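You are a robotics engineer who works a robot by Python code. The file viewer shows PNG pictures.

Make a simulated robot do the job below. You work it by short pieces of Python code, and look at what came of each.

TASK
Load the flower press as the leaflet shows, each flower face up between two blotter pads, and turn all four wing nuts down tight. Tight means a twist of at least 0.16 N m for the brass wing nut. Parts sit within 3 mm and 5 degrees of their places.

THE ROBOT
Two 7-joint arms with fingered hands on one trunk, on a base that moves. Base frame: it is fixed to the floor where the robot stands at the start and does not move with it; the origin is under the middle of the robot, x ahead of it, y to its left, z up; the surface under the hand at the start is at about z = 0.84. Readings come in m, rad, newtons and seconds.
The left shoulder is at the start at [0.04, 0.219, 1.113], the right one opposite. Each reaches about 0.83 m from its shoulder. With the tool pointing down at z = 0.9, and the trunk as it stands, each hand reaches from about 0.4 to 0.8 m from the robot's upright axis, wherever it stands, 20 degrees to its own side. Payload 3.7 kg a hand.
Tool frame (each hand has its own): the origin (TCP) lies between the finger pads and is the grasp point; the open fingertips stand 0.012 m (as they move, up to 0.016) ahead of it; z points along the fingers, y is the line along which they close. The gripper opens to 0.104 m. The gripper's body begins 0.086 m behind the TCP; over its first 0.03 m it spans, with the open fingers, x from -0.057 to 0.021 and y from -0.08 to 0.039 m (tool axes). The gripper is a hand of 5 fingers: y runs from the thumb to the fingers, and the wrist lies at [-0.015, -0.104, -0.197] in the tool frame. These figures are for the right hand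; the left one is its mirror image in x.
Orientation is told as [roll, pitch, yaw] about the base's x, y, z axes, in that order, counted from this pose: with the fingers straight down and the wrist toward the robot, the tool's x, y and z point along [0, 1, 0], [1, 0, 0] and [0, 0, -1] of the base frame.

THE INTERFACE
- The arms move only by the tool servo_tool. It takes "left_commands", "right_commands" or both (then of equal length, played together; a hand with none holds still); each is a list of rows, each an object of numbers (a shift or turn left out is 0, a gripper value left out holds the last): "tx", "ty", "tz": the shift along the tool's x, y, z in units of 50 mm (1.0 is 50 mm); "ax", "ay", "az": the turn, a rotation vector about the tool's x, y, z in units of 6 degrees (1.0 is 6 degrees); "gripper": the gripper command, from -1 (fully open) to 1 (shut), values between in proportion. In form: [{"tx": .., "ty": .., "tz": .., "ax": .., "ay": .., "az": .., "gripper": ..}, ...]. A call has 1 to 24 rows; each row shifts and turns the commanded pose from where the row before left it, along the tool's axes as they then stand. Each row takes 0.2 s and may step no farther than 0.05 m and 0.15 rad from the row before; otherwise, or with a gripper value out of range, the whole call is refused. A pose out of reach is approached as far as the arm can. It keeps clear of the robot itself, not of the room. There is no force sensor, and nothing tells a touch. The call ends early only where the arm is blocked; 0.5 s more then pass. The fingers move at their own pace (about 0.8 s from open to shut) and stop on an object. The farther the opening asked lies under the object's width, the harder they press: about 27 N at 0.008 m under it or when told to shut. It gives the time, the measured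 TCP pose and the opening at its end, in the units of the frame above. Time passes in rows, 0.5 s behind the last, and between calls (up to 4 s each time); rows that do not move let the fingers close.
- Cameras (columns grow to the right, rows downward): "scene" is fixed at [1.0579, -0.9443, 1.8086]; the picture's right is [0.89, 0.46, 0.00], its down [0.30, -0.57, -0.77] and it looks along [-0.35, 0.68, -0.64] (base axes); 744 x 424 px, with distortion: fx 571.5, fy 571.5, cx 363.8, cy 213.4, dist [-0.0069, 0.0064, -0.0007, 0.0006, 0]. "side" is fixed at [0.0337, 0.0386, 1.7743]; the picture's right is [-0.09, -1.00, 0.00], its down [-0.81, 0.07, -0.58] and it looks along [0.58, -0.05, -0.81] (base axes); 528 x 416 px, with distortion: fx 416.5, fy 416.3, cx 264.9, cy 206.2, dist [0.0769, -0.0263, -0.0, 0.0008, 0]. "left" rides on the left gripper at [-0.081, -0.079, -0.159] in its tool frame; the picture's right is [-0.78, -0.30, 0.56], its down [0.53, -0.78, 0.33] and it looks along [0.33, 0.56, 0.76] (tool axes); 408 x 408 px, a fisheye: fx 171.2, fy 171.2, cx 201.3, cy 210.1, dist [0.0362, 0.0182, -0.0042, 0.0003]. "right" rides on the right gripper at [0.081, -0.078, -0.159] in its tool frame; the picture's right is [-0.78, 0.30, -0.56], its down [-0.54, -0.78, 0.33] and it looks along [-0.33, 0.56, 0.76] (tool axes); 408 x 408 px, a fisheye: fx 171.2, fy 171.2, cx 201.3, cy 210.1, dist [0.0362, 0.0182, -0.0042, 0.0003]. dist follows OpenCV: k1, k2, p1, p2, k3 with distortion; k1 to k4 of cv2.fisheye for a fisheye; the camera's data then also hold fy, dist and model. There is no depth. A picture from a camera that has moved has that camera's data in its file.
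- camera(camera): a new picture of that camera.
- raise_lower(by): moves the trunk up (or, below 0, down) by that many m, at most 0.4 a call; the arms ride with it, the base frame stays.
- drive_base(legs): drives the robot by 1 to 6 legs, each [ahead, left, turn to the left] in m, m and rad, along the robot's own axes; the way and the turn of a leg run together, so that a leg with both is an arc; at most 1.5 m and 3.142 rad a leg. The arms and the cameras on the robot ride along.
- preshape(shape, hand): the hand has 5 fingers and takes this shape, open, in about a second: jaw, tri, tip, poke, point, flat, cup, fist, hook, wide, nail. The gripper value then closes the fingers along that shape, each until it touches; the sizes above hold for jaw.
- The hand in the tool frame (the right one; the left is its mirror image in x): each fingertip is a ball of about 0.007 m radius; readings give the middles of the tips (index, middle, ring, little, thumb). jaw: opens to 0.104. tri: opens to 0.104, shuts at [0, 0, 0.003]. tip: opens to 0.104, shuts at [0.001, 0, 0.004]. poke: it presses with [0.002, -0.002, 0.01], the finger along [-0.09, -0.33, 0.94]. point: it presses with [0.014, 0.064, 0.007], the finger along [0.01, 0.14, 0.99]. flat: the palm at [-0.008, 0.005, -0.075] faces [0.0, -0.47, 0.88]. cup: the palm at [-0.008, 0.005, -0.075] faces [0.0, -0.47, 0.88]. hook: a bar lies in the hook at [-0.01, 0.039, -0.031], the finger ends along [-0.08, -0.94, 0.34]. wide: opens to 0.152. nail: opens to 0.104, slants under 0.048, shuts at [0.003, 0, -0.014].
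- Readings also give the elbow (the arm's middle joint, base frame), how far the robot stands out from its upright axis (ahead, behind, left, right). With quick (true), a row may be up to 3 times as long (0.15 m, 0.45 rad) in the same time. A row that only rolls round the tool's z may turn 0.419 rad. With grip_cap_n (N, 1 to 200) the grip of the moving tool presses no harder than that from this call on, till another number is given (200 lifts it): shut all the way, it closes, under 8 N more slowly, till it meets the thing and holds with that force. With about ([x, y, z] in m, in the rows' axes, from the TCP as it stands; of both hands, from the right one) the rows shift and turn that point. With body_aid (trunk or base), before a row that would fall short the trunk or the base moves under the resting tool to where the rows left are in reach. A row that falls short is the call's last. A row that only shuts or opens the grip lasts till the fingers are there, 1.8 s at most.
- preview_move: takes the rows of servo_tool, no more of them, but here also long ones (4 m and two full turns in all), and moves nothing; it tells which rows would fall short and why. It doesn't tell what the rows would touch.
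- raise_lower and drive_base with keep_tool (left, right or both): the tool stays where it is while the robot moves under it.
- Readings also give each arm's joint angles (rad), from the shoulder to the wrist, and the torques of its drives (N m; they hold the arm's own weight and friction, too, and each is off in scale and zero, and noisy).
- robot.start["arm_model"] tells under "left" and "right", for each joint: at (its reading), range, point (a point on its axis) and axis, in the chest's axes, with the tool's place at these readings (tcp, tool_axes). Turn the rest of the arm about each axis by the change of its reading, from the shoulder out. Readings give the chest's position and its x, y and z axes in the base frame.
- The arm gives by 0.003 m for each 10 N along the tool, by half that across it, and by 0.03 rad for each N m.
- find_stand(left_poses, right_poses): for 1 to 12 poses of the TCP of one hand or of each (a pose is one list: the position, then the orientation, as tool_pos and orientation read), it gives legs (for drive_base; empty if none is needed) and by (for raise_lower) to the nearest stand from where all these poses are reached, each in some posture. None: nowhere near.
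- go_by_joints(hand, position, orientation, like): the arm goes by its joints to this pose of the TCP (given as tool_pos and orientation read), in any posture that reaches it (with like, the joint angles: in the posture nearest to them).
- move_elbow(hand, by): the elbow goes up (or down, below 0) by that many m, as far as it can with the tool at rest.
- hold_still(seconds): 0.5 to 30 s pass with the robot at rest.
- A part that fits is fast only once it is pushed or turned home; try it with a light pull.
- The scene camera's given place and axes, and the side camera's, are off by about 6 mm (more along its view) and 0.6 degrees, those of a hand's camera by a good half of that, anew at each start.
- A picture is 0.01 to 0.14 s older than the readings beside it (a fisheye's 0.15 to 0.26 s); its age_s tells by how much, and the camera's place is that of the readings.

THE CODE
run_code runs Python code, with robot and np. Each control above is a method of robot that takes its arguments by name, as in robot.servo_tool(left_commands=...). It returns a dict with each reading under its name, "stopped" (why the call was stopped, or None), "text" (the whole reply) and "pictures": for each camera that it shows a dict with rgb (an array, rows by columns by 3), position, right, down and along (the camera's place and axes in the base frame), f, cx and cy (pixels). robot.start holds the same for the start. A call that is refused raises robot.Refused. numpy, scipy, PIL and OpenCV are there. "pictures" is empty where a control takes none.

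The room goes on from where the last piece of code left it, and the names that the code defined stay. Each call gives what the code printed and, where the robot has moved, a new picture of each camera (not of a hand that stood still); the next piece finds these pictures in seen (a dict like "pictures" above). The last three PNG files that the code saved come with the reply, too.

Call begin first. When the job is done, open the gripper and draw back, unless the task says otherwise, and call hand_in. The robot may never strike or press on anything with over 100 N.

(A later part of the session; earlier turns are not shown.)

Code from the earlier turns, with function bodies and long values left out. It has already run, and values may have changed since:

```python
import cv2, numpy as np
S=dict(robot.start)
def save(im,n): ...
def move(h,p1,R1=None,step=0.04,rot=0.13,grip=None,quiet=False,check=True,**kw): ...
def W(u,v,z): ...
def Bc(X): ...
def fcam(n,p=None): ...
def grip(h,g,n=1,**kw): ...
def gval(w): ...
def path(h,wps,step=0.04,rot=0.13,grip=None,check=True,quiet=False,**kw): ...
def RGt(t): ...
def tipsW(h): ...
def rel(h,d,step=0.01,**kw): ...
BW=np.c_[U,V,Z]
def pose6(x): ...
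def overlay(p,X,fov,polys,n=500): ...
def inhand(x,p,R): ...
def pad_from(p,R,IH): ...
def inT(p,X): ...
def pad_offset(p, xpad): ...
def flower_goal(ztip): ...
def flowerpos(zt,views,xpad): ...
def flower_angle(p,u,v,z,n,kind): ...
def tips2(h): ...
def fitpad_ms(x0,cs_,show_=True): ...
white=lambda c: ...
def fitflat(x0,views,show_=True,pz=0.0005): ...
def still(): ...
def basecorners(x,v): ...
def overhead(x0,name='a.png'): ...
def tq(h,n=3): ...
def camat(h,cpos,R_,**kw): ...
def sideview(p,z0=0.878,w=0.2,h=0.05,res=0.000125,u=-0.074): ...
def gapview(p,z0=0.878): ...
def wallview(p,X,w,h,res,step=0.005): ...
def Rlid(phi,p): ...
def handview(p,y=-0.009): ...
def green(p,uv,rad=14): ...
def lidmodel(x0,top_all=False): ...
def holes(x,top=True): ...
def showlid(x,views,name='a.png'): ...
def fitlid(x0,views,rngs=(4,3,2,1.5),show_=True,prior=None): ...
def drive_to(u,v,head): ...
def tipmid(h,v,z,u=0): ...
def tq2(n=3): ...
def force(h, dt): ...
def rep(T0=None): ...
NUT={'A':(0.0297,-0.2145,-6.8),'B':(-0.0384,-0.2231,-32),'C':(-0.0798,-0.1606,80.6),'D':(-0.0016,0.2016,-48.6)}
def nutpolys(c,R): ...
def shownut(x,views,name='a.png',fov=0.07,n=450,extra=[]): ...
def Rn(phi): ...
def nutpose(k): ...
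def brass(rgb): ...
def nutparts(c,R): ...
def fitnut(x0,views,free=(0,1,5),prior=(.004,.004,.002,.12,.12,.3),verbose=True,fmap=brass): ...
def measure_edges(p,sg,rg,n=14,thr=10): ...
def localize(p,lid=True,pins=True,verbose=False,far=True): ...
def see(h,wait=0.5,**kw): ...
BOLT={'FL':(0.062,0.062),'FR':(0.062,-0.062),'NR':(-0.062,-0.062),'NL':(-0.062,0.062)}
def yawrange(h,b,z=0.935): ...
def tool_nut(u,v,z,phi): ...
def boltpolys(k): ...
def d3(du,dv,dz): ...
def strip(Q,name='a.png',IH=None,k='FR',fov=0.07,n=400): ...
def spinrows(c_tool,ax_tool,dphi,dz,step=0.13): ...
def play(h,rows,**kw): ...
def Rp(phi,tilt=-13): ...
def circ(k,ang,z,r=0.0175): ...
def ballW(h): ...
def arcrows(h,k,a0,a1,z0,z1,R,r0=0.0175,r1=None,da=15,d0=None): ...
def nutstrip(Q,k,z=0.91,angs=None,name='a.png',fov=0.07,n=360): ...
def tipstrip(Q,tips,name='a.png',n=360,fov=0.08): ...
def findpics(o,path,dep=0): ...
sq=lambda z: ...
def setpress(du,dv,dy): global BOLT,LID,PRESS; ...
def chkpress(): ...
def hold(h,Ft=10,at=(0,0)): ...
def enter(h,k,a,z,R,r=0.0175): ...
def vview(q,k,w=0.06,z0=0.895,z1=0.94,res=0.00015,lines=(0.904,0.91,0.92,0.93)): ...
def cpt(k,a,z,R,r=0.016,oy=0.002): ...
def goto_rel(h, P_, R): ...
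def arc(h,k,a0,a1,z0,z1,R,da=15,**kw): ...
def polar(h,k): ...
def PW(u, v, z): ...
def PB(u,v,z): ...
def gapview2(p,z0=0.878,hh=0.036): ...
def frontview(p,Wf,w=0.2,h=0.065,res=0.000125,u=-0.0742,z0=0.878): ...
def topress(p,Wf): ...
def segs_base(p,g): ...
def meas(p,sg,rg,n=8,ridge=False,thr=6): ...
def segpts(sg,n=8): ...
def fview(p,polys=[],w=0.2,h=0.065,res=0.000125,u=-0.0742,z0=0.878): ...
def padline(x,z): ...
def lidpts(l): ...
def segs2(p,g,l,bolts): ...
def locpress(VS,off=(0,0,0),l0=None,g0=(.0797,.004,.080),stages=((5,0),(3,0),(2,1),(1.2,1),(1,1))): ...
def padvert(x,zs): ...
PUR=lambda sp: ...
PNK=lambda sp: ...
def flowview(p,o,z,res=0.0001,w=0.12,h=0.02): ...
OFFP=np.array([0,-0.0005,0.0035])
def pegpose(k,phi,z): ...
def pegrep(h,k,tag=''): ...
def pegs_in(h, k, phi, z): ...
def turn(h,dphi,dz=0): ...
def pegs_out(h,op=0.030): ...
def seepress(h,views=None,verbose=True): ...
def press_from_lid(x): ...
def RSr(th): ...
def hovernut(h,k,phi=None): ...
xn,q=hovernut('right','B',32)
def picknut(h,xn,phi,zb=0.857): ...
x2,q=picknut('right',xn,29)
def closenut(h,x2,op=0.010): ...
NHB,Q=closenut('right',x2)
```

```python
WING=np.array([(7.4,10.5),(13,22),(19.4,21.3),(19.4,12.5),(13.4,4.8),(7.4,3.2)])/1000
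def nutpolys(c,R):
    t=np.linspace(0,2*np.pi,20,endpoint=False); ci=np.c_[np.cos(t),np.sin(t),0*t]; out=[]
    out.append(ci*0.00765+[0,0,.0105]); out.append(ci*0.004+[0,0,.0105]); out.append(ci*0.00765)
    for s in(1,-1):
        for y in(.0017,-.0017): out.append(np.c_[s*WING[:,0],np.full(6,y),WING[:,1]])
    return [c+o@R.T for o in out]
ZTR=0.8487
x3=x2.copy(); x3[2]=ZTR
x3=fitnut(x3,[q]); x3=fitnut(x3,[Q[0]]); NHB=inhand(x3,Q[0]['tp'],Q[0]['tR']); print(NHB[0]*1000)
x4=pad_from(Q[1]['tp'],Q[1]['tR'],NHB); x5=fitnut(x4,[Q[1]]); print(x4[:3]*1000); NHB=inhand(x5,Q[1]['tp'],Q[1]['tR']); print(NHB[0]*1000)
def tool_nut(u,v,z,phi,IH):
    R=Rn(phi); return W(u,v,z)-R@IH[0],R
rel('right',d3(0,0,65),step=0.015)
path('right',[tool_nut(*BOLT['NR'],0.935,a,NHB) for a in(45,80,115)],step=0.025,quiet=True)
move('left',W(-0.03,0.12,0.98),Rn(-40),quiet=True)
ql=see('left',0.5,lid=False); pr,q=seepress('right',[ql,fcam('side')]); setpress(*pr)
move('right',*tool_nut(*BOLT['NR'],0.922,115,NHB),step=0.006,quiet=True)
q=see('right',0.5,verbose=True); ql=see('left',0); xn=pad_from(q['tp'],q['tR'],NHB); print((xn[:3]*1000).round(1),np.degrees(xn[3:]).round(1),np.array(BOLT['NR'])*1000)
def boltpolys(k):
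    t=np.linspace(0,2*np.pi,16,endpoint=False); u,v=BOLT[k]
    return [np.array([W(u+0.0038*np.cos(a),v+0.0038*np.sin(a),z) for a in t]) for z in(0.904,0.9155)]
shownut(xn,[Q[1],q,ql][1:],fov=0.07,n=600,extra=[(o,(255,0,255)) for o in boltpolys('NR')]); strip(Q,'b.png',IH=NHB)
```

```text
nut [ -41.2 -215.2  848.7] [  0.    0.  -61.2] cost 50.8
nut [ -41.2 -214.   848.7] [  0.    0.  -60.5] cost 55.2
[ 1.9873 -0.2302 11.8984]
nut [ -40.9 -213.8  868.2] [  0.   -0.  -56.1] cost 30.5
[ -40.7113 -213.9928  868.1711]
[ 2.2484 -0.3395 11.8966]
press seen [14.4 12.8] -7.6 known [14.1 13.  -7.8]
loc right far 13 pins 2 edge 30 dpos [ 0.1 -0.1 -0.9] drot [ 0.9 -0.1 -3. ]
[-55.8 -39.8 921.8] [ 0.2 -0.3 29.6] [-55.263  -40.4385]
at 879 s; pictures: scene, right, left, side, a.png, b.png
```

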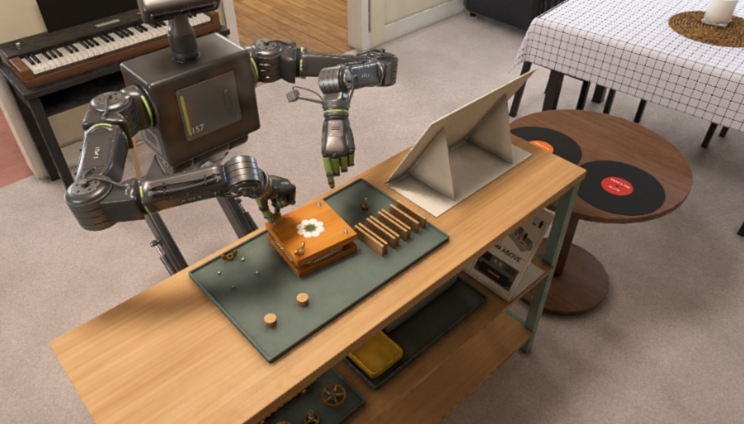

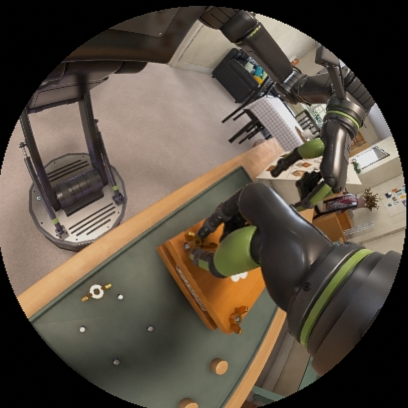

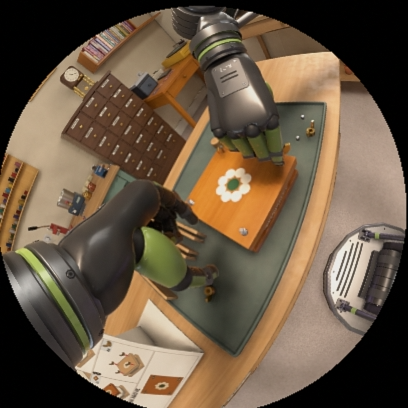

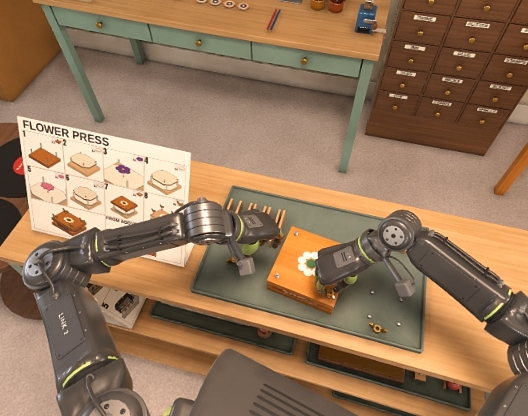

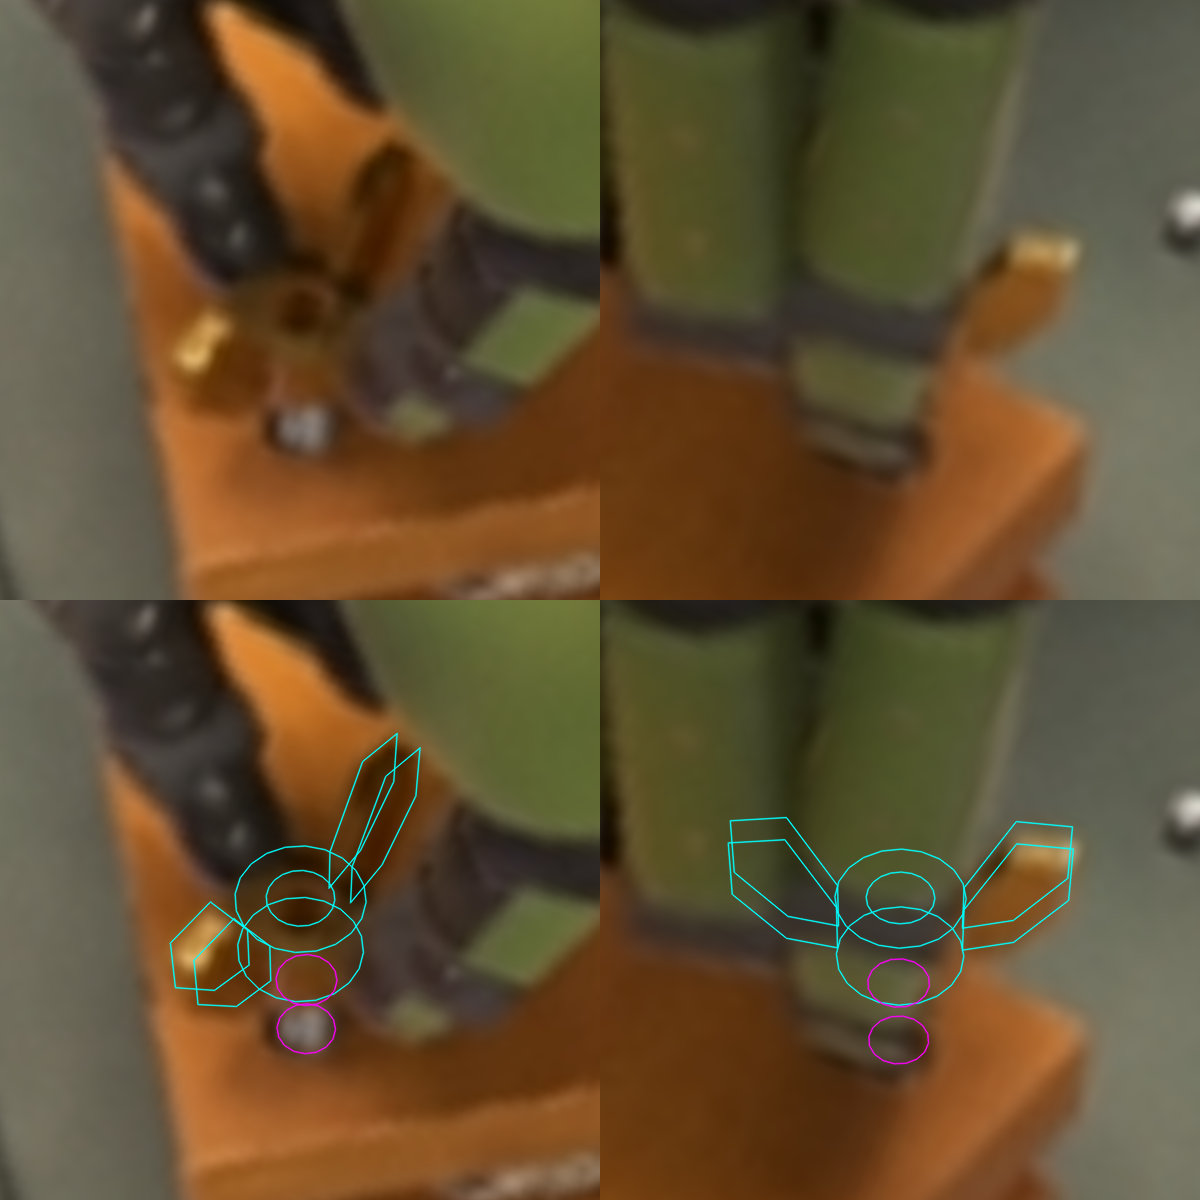

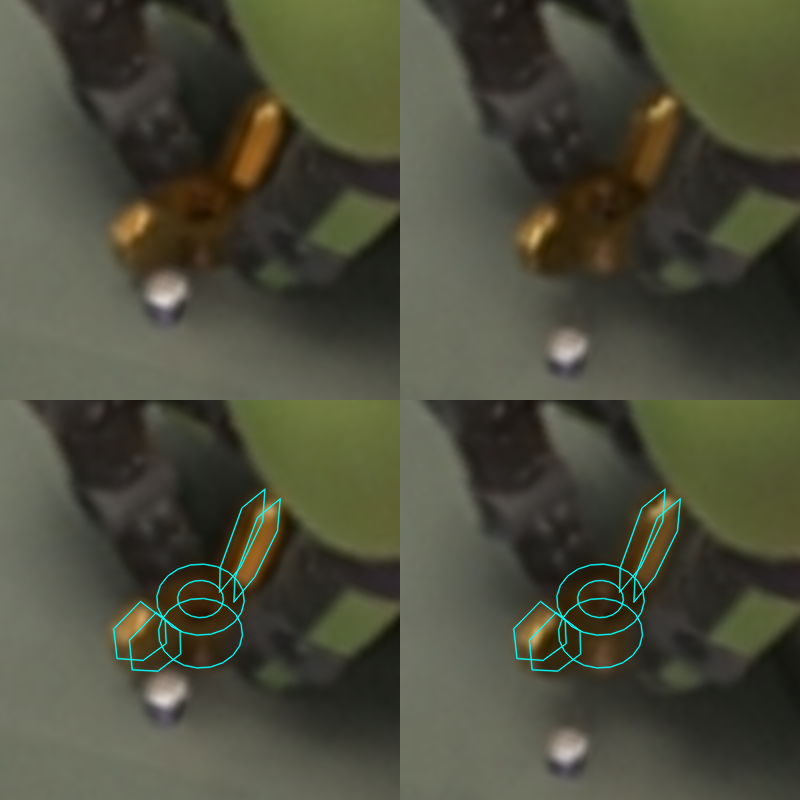

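```python
NHB=(NHB[0]+[-0.0002,-0.0001,0.0013],NHB[1])
def lowernut(h,k,IH,n=10):
    q=see(h,0); xn=pad_from(q['tp'],q['tR'],IH); e=(np.array(BOLT[k])-xn[:2])*1000
    rel(h,d3(e[0],e[1],(0.9175-xn[2])*1000),step=0.002); t0=tq(h,3); Q=[see(h,0)]
    for i in range(n):
        rel(h,d3(0,0,-1.5 if i<4 else -1.0),step=0.001); t1=tq(h,2); q=see(h,0); xn=pad_from(q['tp'],q['tR'],IH); F=force(h,t1-t0); Q.append(q)
        print(((xn[:2]-BOLT[k])*1000).round(1),round(xn[2]*1000,1),F.round(1),(np.array(S[h+'_fingertips'])[[0,4]]*1000).round(1).tolist())
        if F[2]<-1.8 or xn[2]<0.907: break
    return Q
Q=lowernut('right','NR',NHB); strip([Q[0],Q[len(Q)//2],Q[-2],Q[-1]],IH=NHB,k='NR',n=450)
```

```text
[ 0.7 -1.1] 917.8 [-0.1  0.2 -0.1] [[0.6, 12.9, 4.3], [0.2, -14.2, 3.1]]
[ 0.4 -0.5] 916.1 [ 0.1  0.  -0.2] [[0.6, 12.9, 4.3], [0.2, -14.2, 3.1]]
[ 0.6 -1.3] 915.5 [ 0.1 -0.3 -0.5] [[0.6, 12.9, 4.3], [0.2, -14.2, 3.1]]
[ 0.8 -1.4] 913.3 [ 0.2 -0.9 -2.3] [[1.1, 12.0, 4.8], [0.2, -14.2, 3.1]]
at 889 s; pictures: scene, right, side, a.png
```

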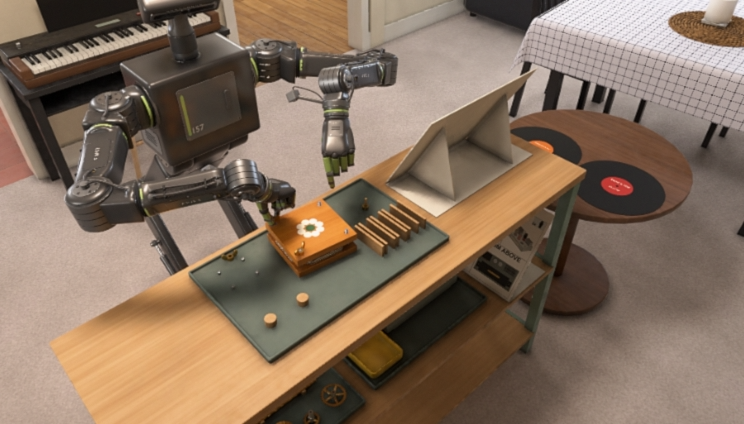

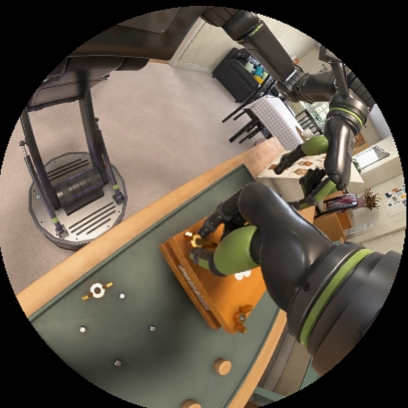

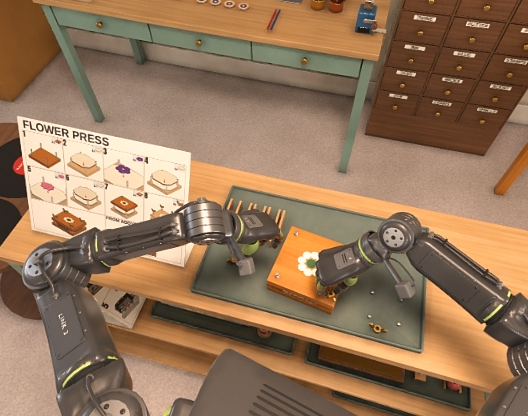

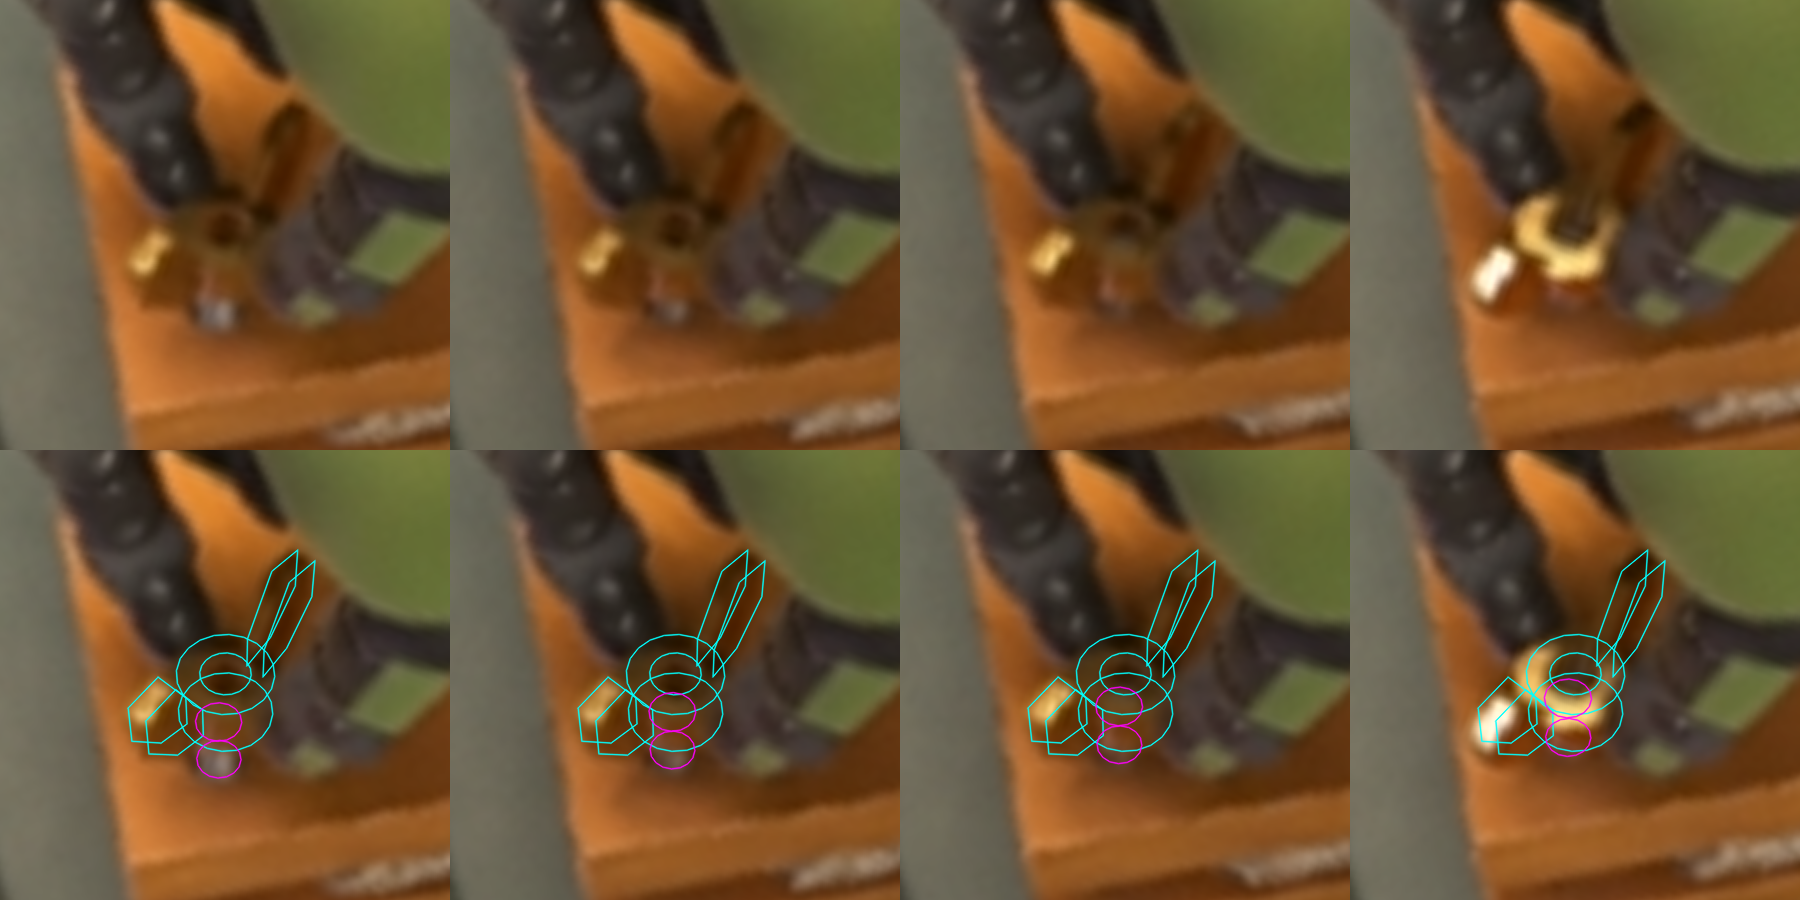

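```python
rel('right',d3(0,0,8),step=0.002); Q=[see('right',0.5)]
rel('right',d3(0,0,10),step=0.005)
path('right',[tool_nut(-0.02,-0.13,0.935,70,NHB),tool_nut(0.0,-0.15,0.90,25,NHB)],step=0.02,quiet=True)
move('left',W(0.0,0.03,0.965),Rn(-50),quiet=True)
q=see('right',0.5); ql=see('left',0); xn=pad_from(q['tp'],q['tR'],NHB); print((xn[:3]*1000).round(1),np.degrees(xn[3:]).round(1))
x5=fitnut(xn,[q],free=(0,1,3,4,5))
shownut(x5,[q,ql],fov=0.06,n=550); strip(Q,'b.png',IH=NHB,k='NR')
```

```text
[  -4.1 -148.8  900.5] [  0.1  -0.3 -60.3]
nut [  -4.3 -147.7  900.5] [ -0.7  -2.9 -65.5] cost 68.4
at 898 s; pictures: scene, right, left, side, a.png, b.png
```

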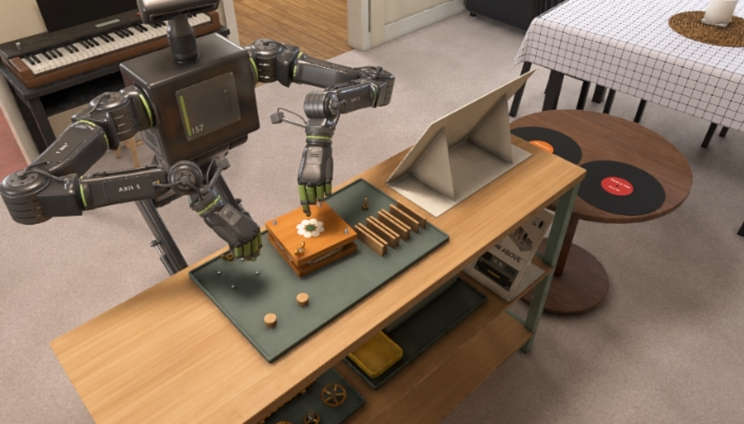

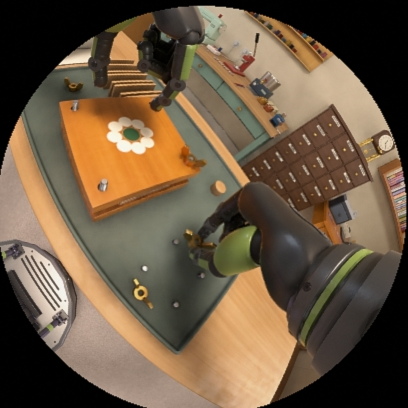

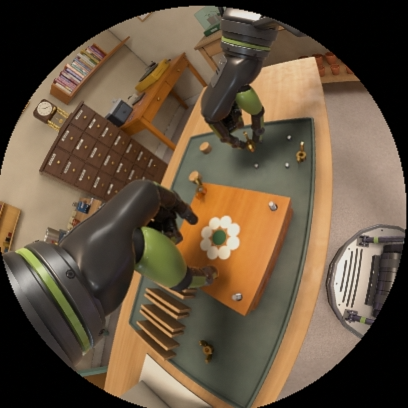

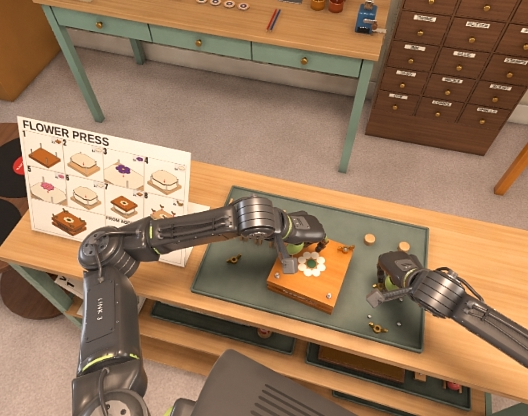

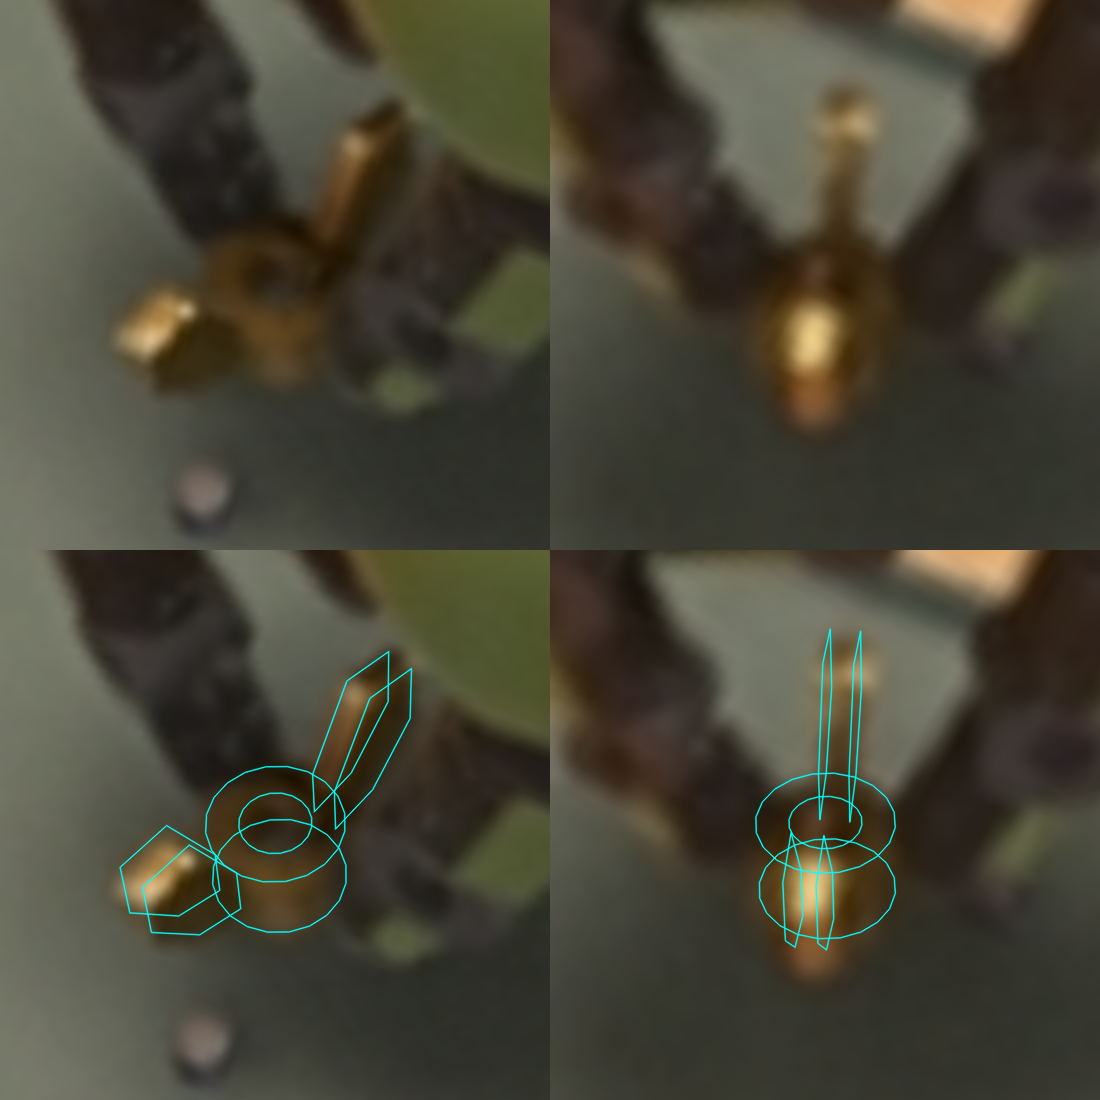

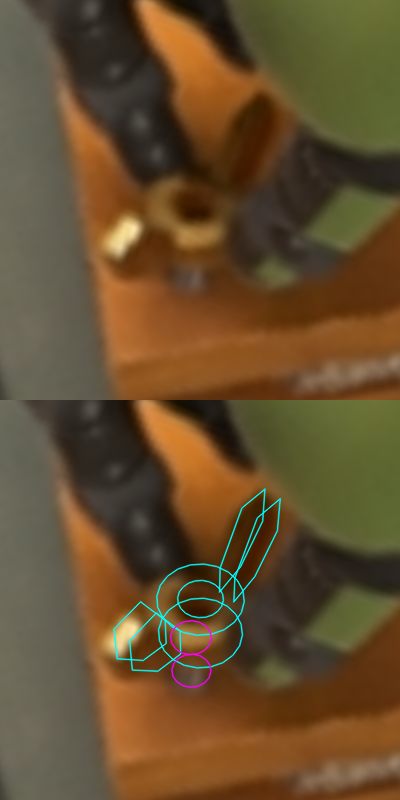

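```python
move('left',W(0.0,0.12,0.98),Rn(-45),quiet=True)
move('right',*tool_nut(-0.025,-0.17,0.862,29,NHB),step=0.012,quiet=True); t0=tq('right',2); see('right',0)
p1,R1=tool_nut(-0.025,-0.17,0.851,29,NHB); move('right',p1,R1,step=0.003,quiet=True)
for i in range(5):
    F=force('right',tq('right',2)-t0); q=see('right',0); print(F.round(1),Bc(tipsW('right')[[0,4]].mean(0)))
    if F[2]<-1.0: break
    rel('right',d3(0,0,-1),step=0.001)
grip('right',gval(0.020),3); grip('right',gval(0.030),2); rel('right',d3(0,0,12),step=0.004)
q=see('right',0.5); xn=fitnut([-0.025,-0.17,ZTR,0,0,np.radians(-62)],[q]); xz=fitnut(xn,[q],free=(2,3,4,5)); shownut(xn,[q])
```

```text
[-0.9 -0.8  1. ] [-0.0232 -0.1717  0.8619]
[-0.4 -0.2  0.3] [-0.023  -0.1716  0.8619]
[-0.7 -0.5  0.9] [-0.0247 -0.1709  0.8599]
[-0.5 -0.3  0.5] [-0.0238 -0.1714  0.8591]
[-0.9 -0.6  1.1] [-0.0237 -0.1717  0.8588]
nut [ -25.  -169.   848.7] [  0.   0. -58.] cost 22.8
nut [ -25.  -169.   848.7] [ -0.7  -0.2 -58.3] cost 22.2
at 914 s; pictures: scene, right, left, side, a.png
```

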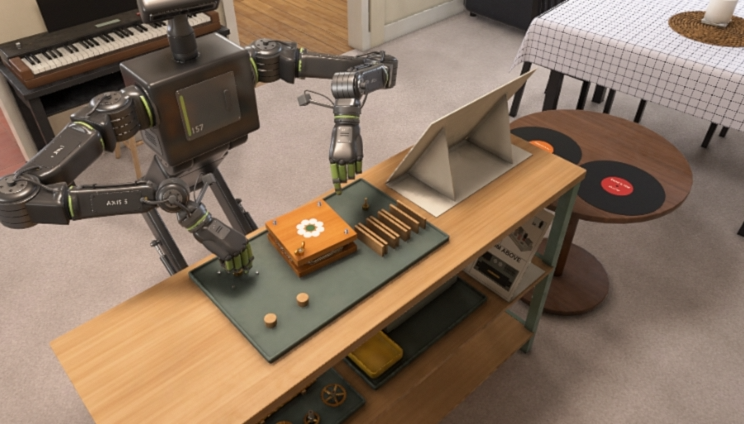

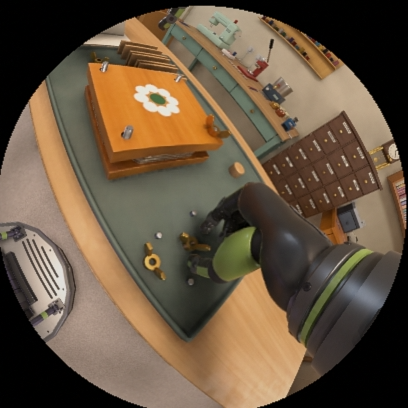

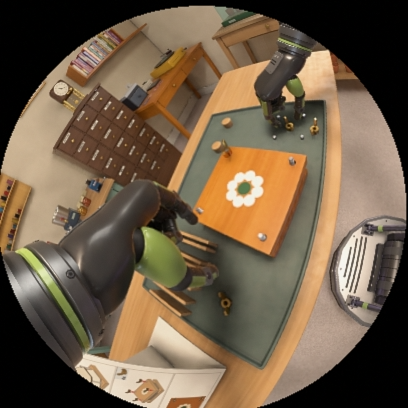

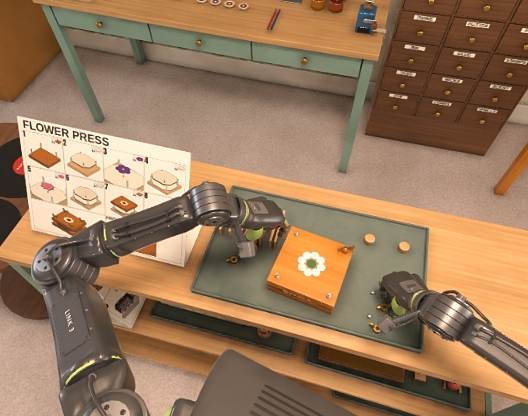

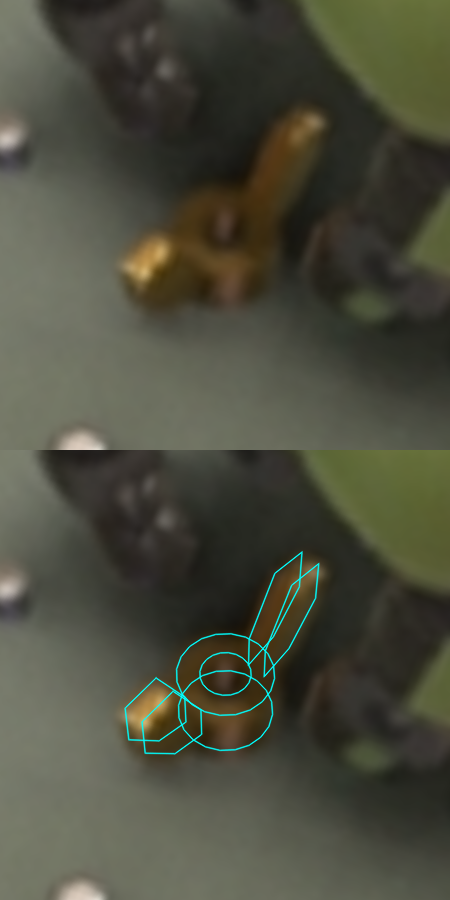

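```python
x2,q=picknut('right',xn,32,zb=0.8575)
NHB,Q=closenut('right',x2)
move('right',*tool_nut(-0.02,-0.14,0.90,28,NHB),step=0.012,quiet=True)
move('left',W(0.0,0.0,0.955),Rp(-55,-15),quiet=True)
q=see('right',0.5); ql=see('left',0); xn=pad_from(q['tp'],q['tR'],NHB); print((xn[:3]*1000).round(1),np.degrees(xn[3:]).round(1),Bc(ql['position']))
x5=fitnut(xn,[q,ql],free=(0,1,2,3,4,5)); print(inhand(x5,q['tp'],q['tR'])[0]*1000)
shownut(x5,[q,ql],fov=0.06,n=550)
```

```text
nut [ -24.8 -168.7  848.7] [  0.    0.  -58.7] cost 24.5
nut [ -25.2 -169.   848.7] [  0.    0.  -59.4] cost 30.9
tips-mid minus nut [-0.3  0.1  8.7] force [-0.  -0.  -0.9]
nut [ -24.9 -168.2  848.7] [  0.    0.  -61.4] cost 27.1
open 0.0193 [[0.0008, 0.0137, 0.0029], [-0.0003, -0.0146, 0.0026]]
in hand [ 0.3 -0.2 11.6]
nut [ -24.3 -167.7  867.7] [ -2.2   1.2 -61.8] cost 25.4
pred [ -24.3 -167.7  868.9] [  0.   -0.  -61.4] [[0.0008, 0.0137, 0.0029], [-0.0003, -0.0146, 0.0026]]
[ -20.4 -139.6  899.5] [ -0.4   0.2 -65.7] [-0.1325  0.0421  1.082 ]
nut [ -20.1 -139.1  897.8] [ -1.    2.8 -65.2] cost 206.0
[ 0.6579  0.2645 13.3475]
at 924 s; pictures: scene, right, left, side, a.png
```

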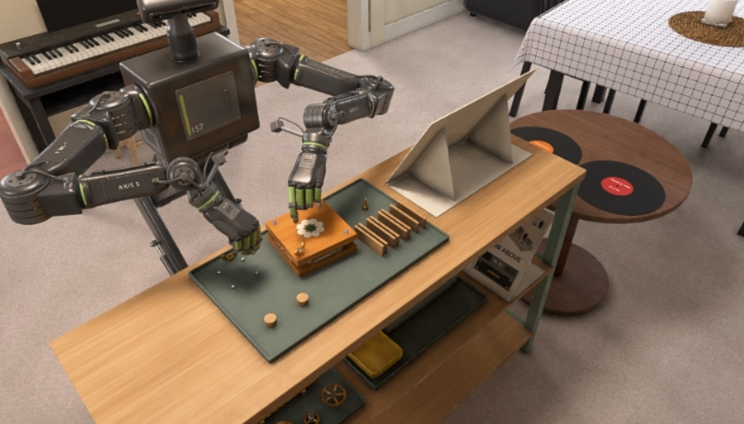

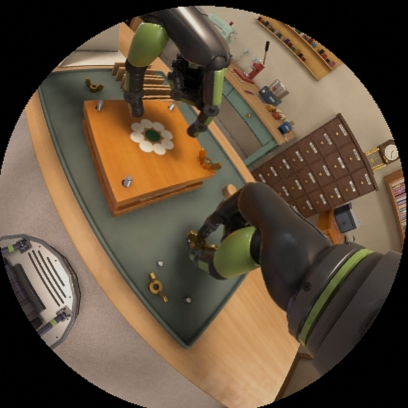

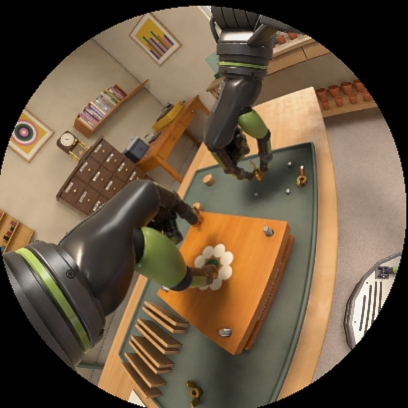

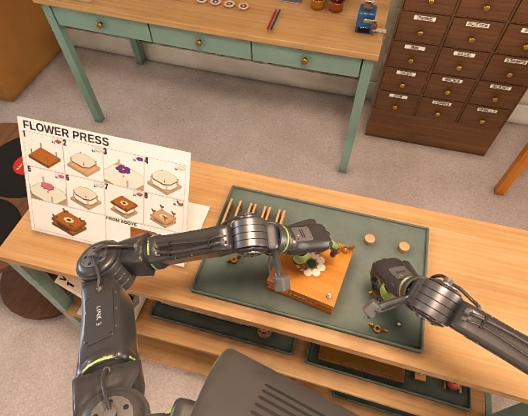

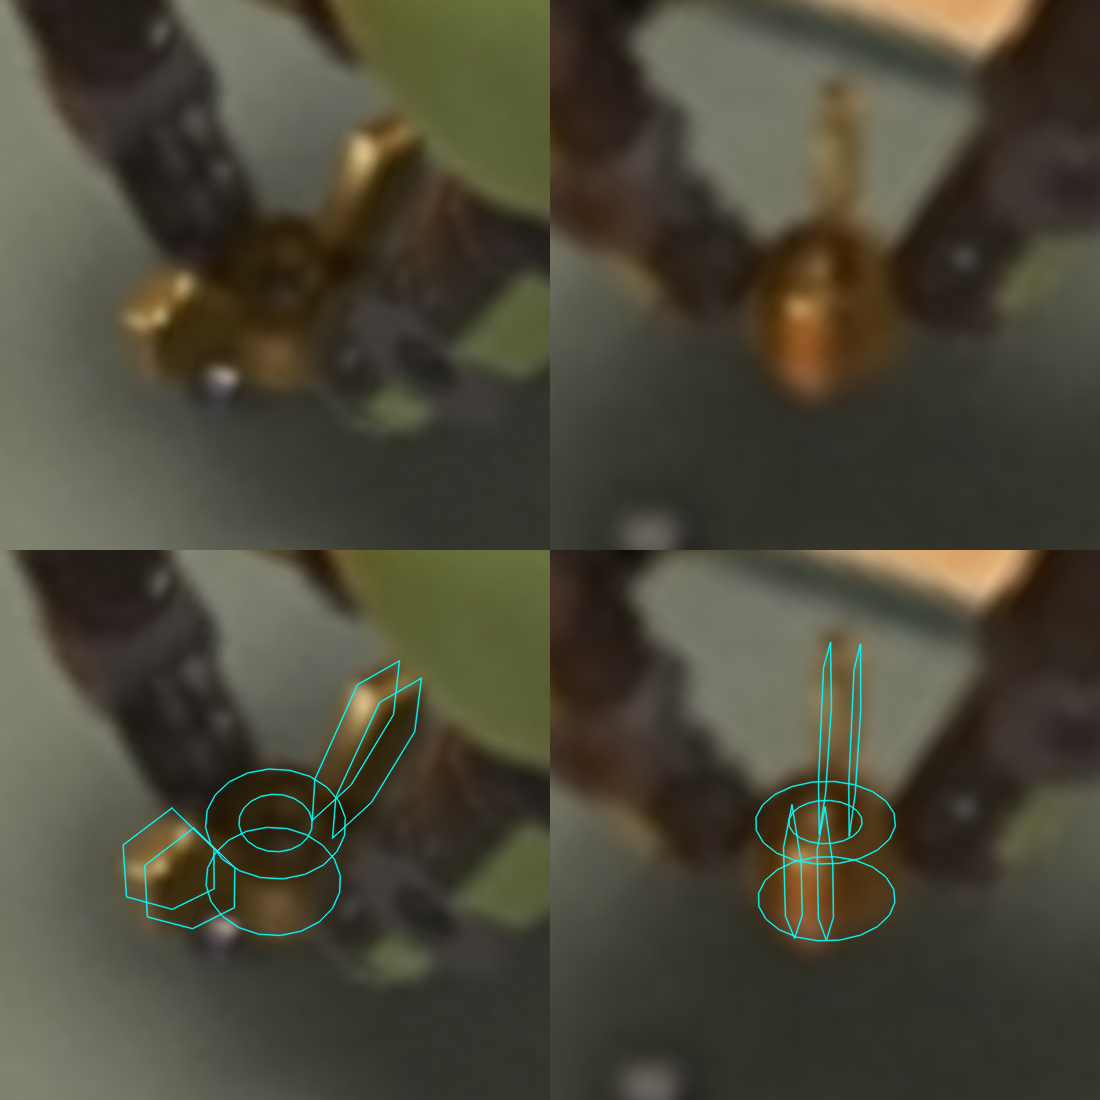

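```python
NHB=(np.array([0.0005,-0.0002,0.013]),NHB[1])
grip('left',gval(0.012),2)
move('left',W(0.01,0.08,0.96),Rp(-50,-25),quiet=True)
rel('right',d3(0,0,35),step=0.012)
move('right',*tool_nut(*BOLT['NR'],0.935,35,NHB),step=0.02,quiet=True)
move('left',W(0.02,0.035,0.945),Rp(-50,-25),step=0.015,quiet=True)
q=see('right',0.5); ql=see('left',0); QB=[q,ql]
def boltview(views,k,xn=None,name='a.png',n=600,fov=0.05):
    ims=[]
    for p in views:
        X=W(*BOLT[k],0.917); pl_=[(o,(255,0,255)) for o in boltpolys(k)]
        if xn is not None: pl_+=[(o,(0,255,255)) for o in nutpolys(*pose6(xn))]
        im=overlay(p,X,fov,[],n); im=np.clip((im/255.)**0.75*290,0,255).astype(np.uint8)
        ims.append(np.vstack([im,overlay(p,X,fov,pl_,n)]))
        d=BW.T@(X-p['position']); print('view az %.0f el %.0f dist %.3f'%(np.degrees(np.arctan2(d[1],d[0])),np.degrees(np.arctan2(-d[2],np.hypot(*d[:2]))),np.linalg.norm(d)))
    save(np.hstack(ims),name)
boltview(QB,'NR',pad_from(q['tp'],q['tR'],NHB),'b.png')
move('right',*tool_nut(*BOLT['NR'],0.920,35,NHB),step=0.005,quiet=True)
q=see('right',0.5,verbose=True); ql=see('left',0,verbose=True); xn=pad_from(q['tp'],q['tR'],NHB); print(((xn[:2]-BOLT['NR'])*1000).round(1),xn[2])
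boltview([q,ql],'NR',xn)
```

```text
view az -11 el 59 dist 0.222
view az -59 el 43 dist 0.198
loc right far 85 pins 3 edge 39 dpos [ 0.4  1.1 -1.3] drot [ 0.2  1.1 -1. ]
loc left far 17 pins 3 edge 47 dpos [ 0.6  0.9 -0.2] drot [1.2 1.9 2.2]
[-0.3  0.6] 0.9194019478624618
view az -11 el 56 dist 0.211
view az -59 el 43 dist 0.198
at 934 s; pictures: scene, right, left, side, b.png, a.png
```

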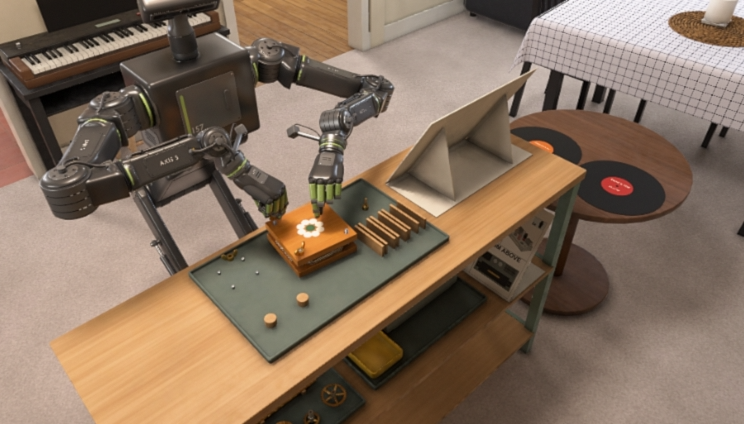

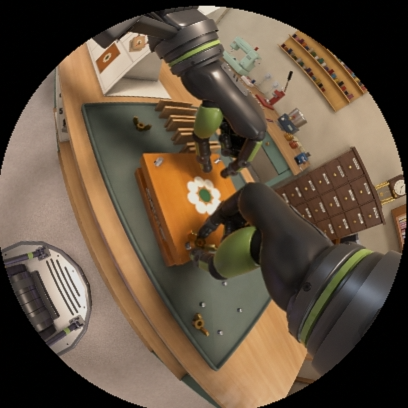

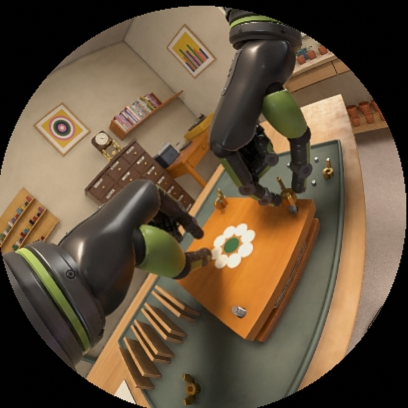

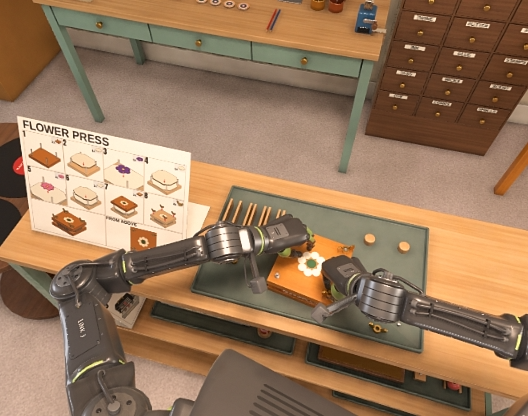

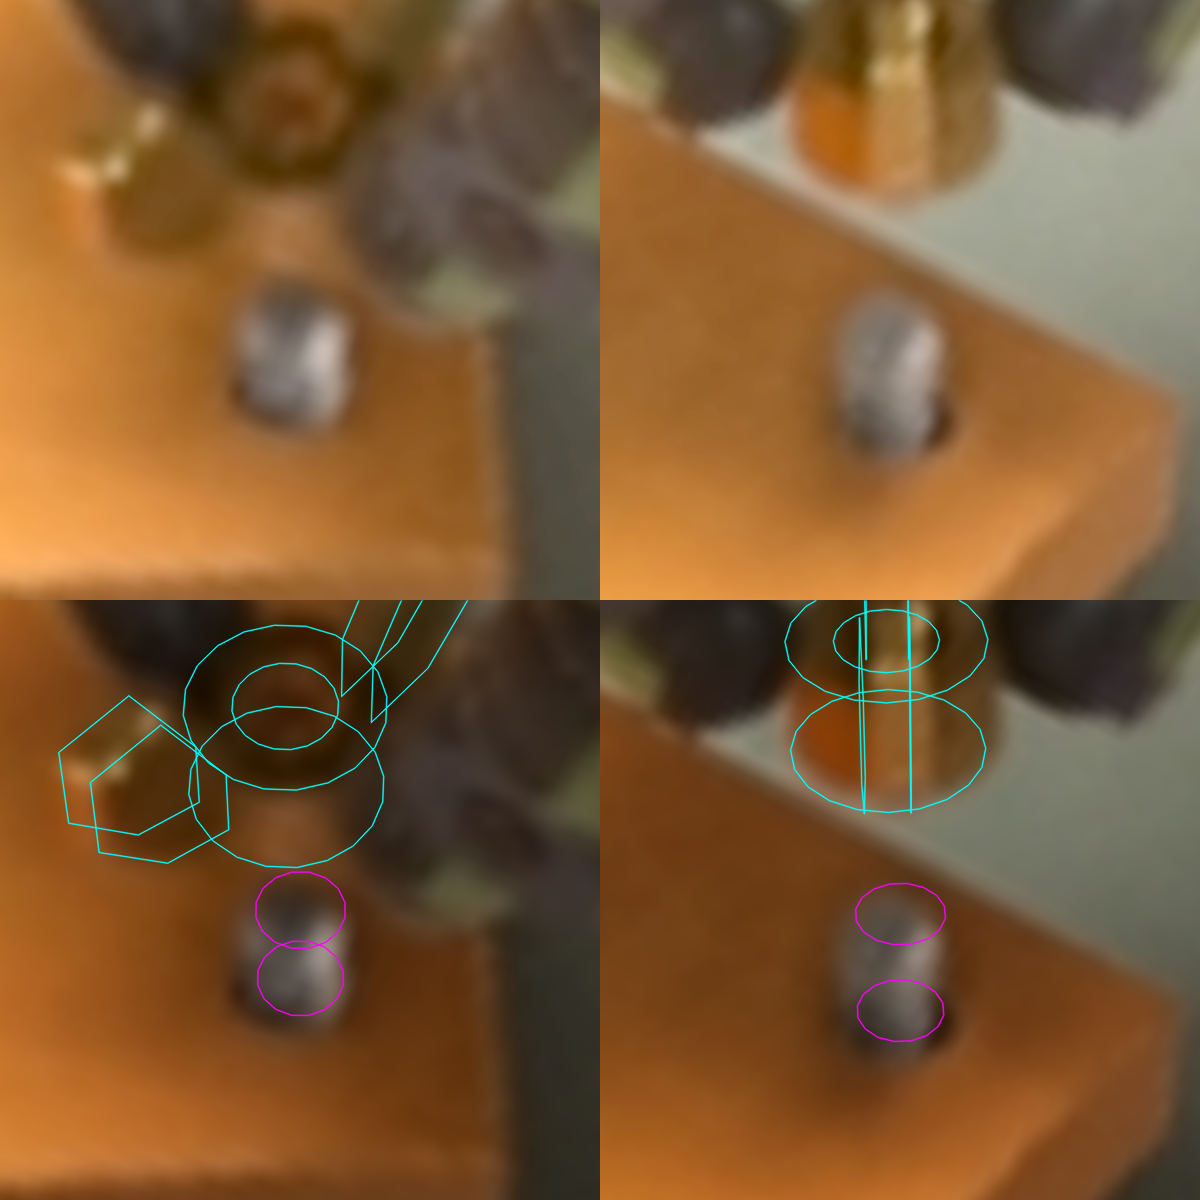

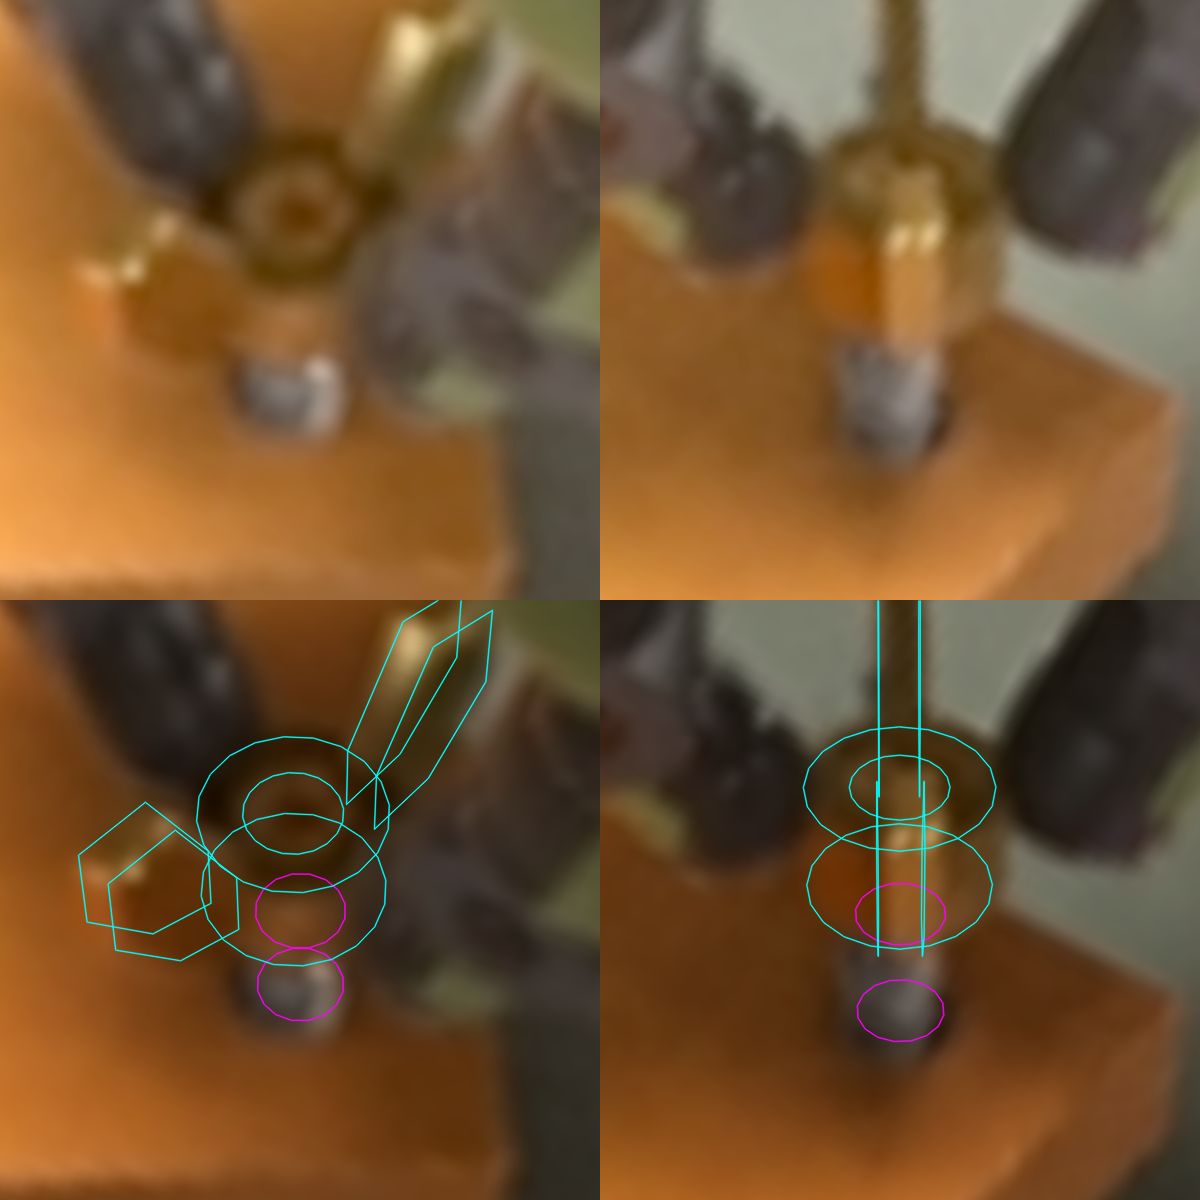

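```python
rel('right',d3(1.3,0.15,-2),step=0.001)
t0=tq('right',3); q=see('right',0); ql=see('left',0); xn=pad_from(q['tp'],q['tR'],NHB); print(((xn[:2]-BOLT['NR'])*1000).round(1),xn[2])
def boltview2(views,k,name='a.png',n=600,fov=0.04,z=0.917):
    ims=[]
    for p in views:
        X=W(*BOLT[k],z); im=overlay(p,X,fov,[],n); im=np.clip((im/255.)**0.75*290,0,255).astype(np.uint8)
        for j in range(-10,11):
            x=int(round(n/2+j*0.001/fov*n)); L=22 if j%5==0 else 10
            for y0 in(0,n-L): cv2.line(im,(x,y0),(x,y0+L),(0,255,255),1)
        ims.append(im); d=BW.T@(X-p['position']); print('view az %.0f el %.0f dist %.3f'%(np.degrees(np.arctan2(d[1],d[0])),np.degrees(np.arctan2(-d[2],np.hypot(*d[:2]))),np.linalg.norm(d)))
    save(np.hstack(ims),name)
boltview2([q,ql],'NR')
```

```text
[2.  1.7] 0.9179753813425239
view az -11 el 56 dist 0.208
view az -59 el 43 dist 0.198
at 936 s; pictures: scene, side, a.png
```

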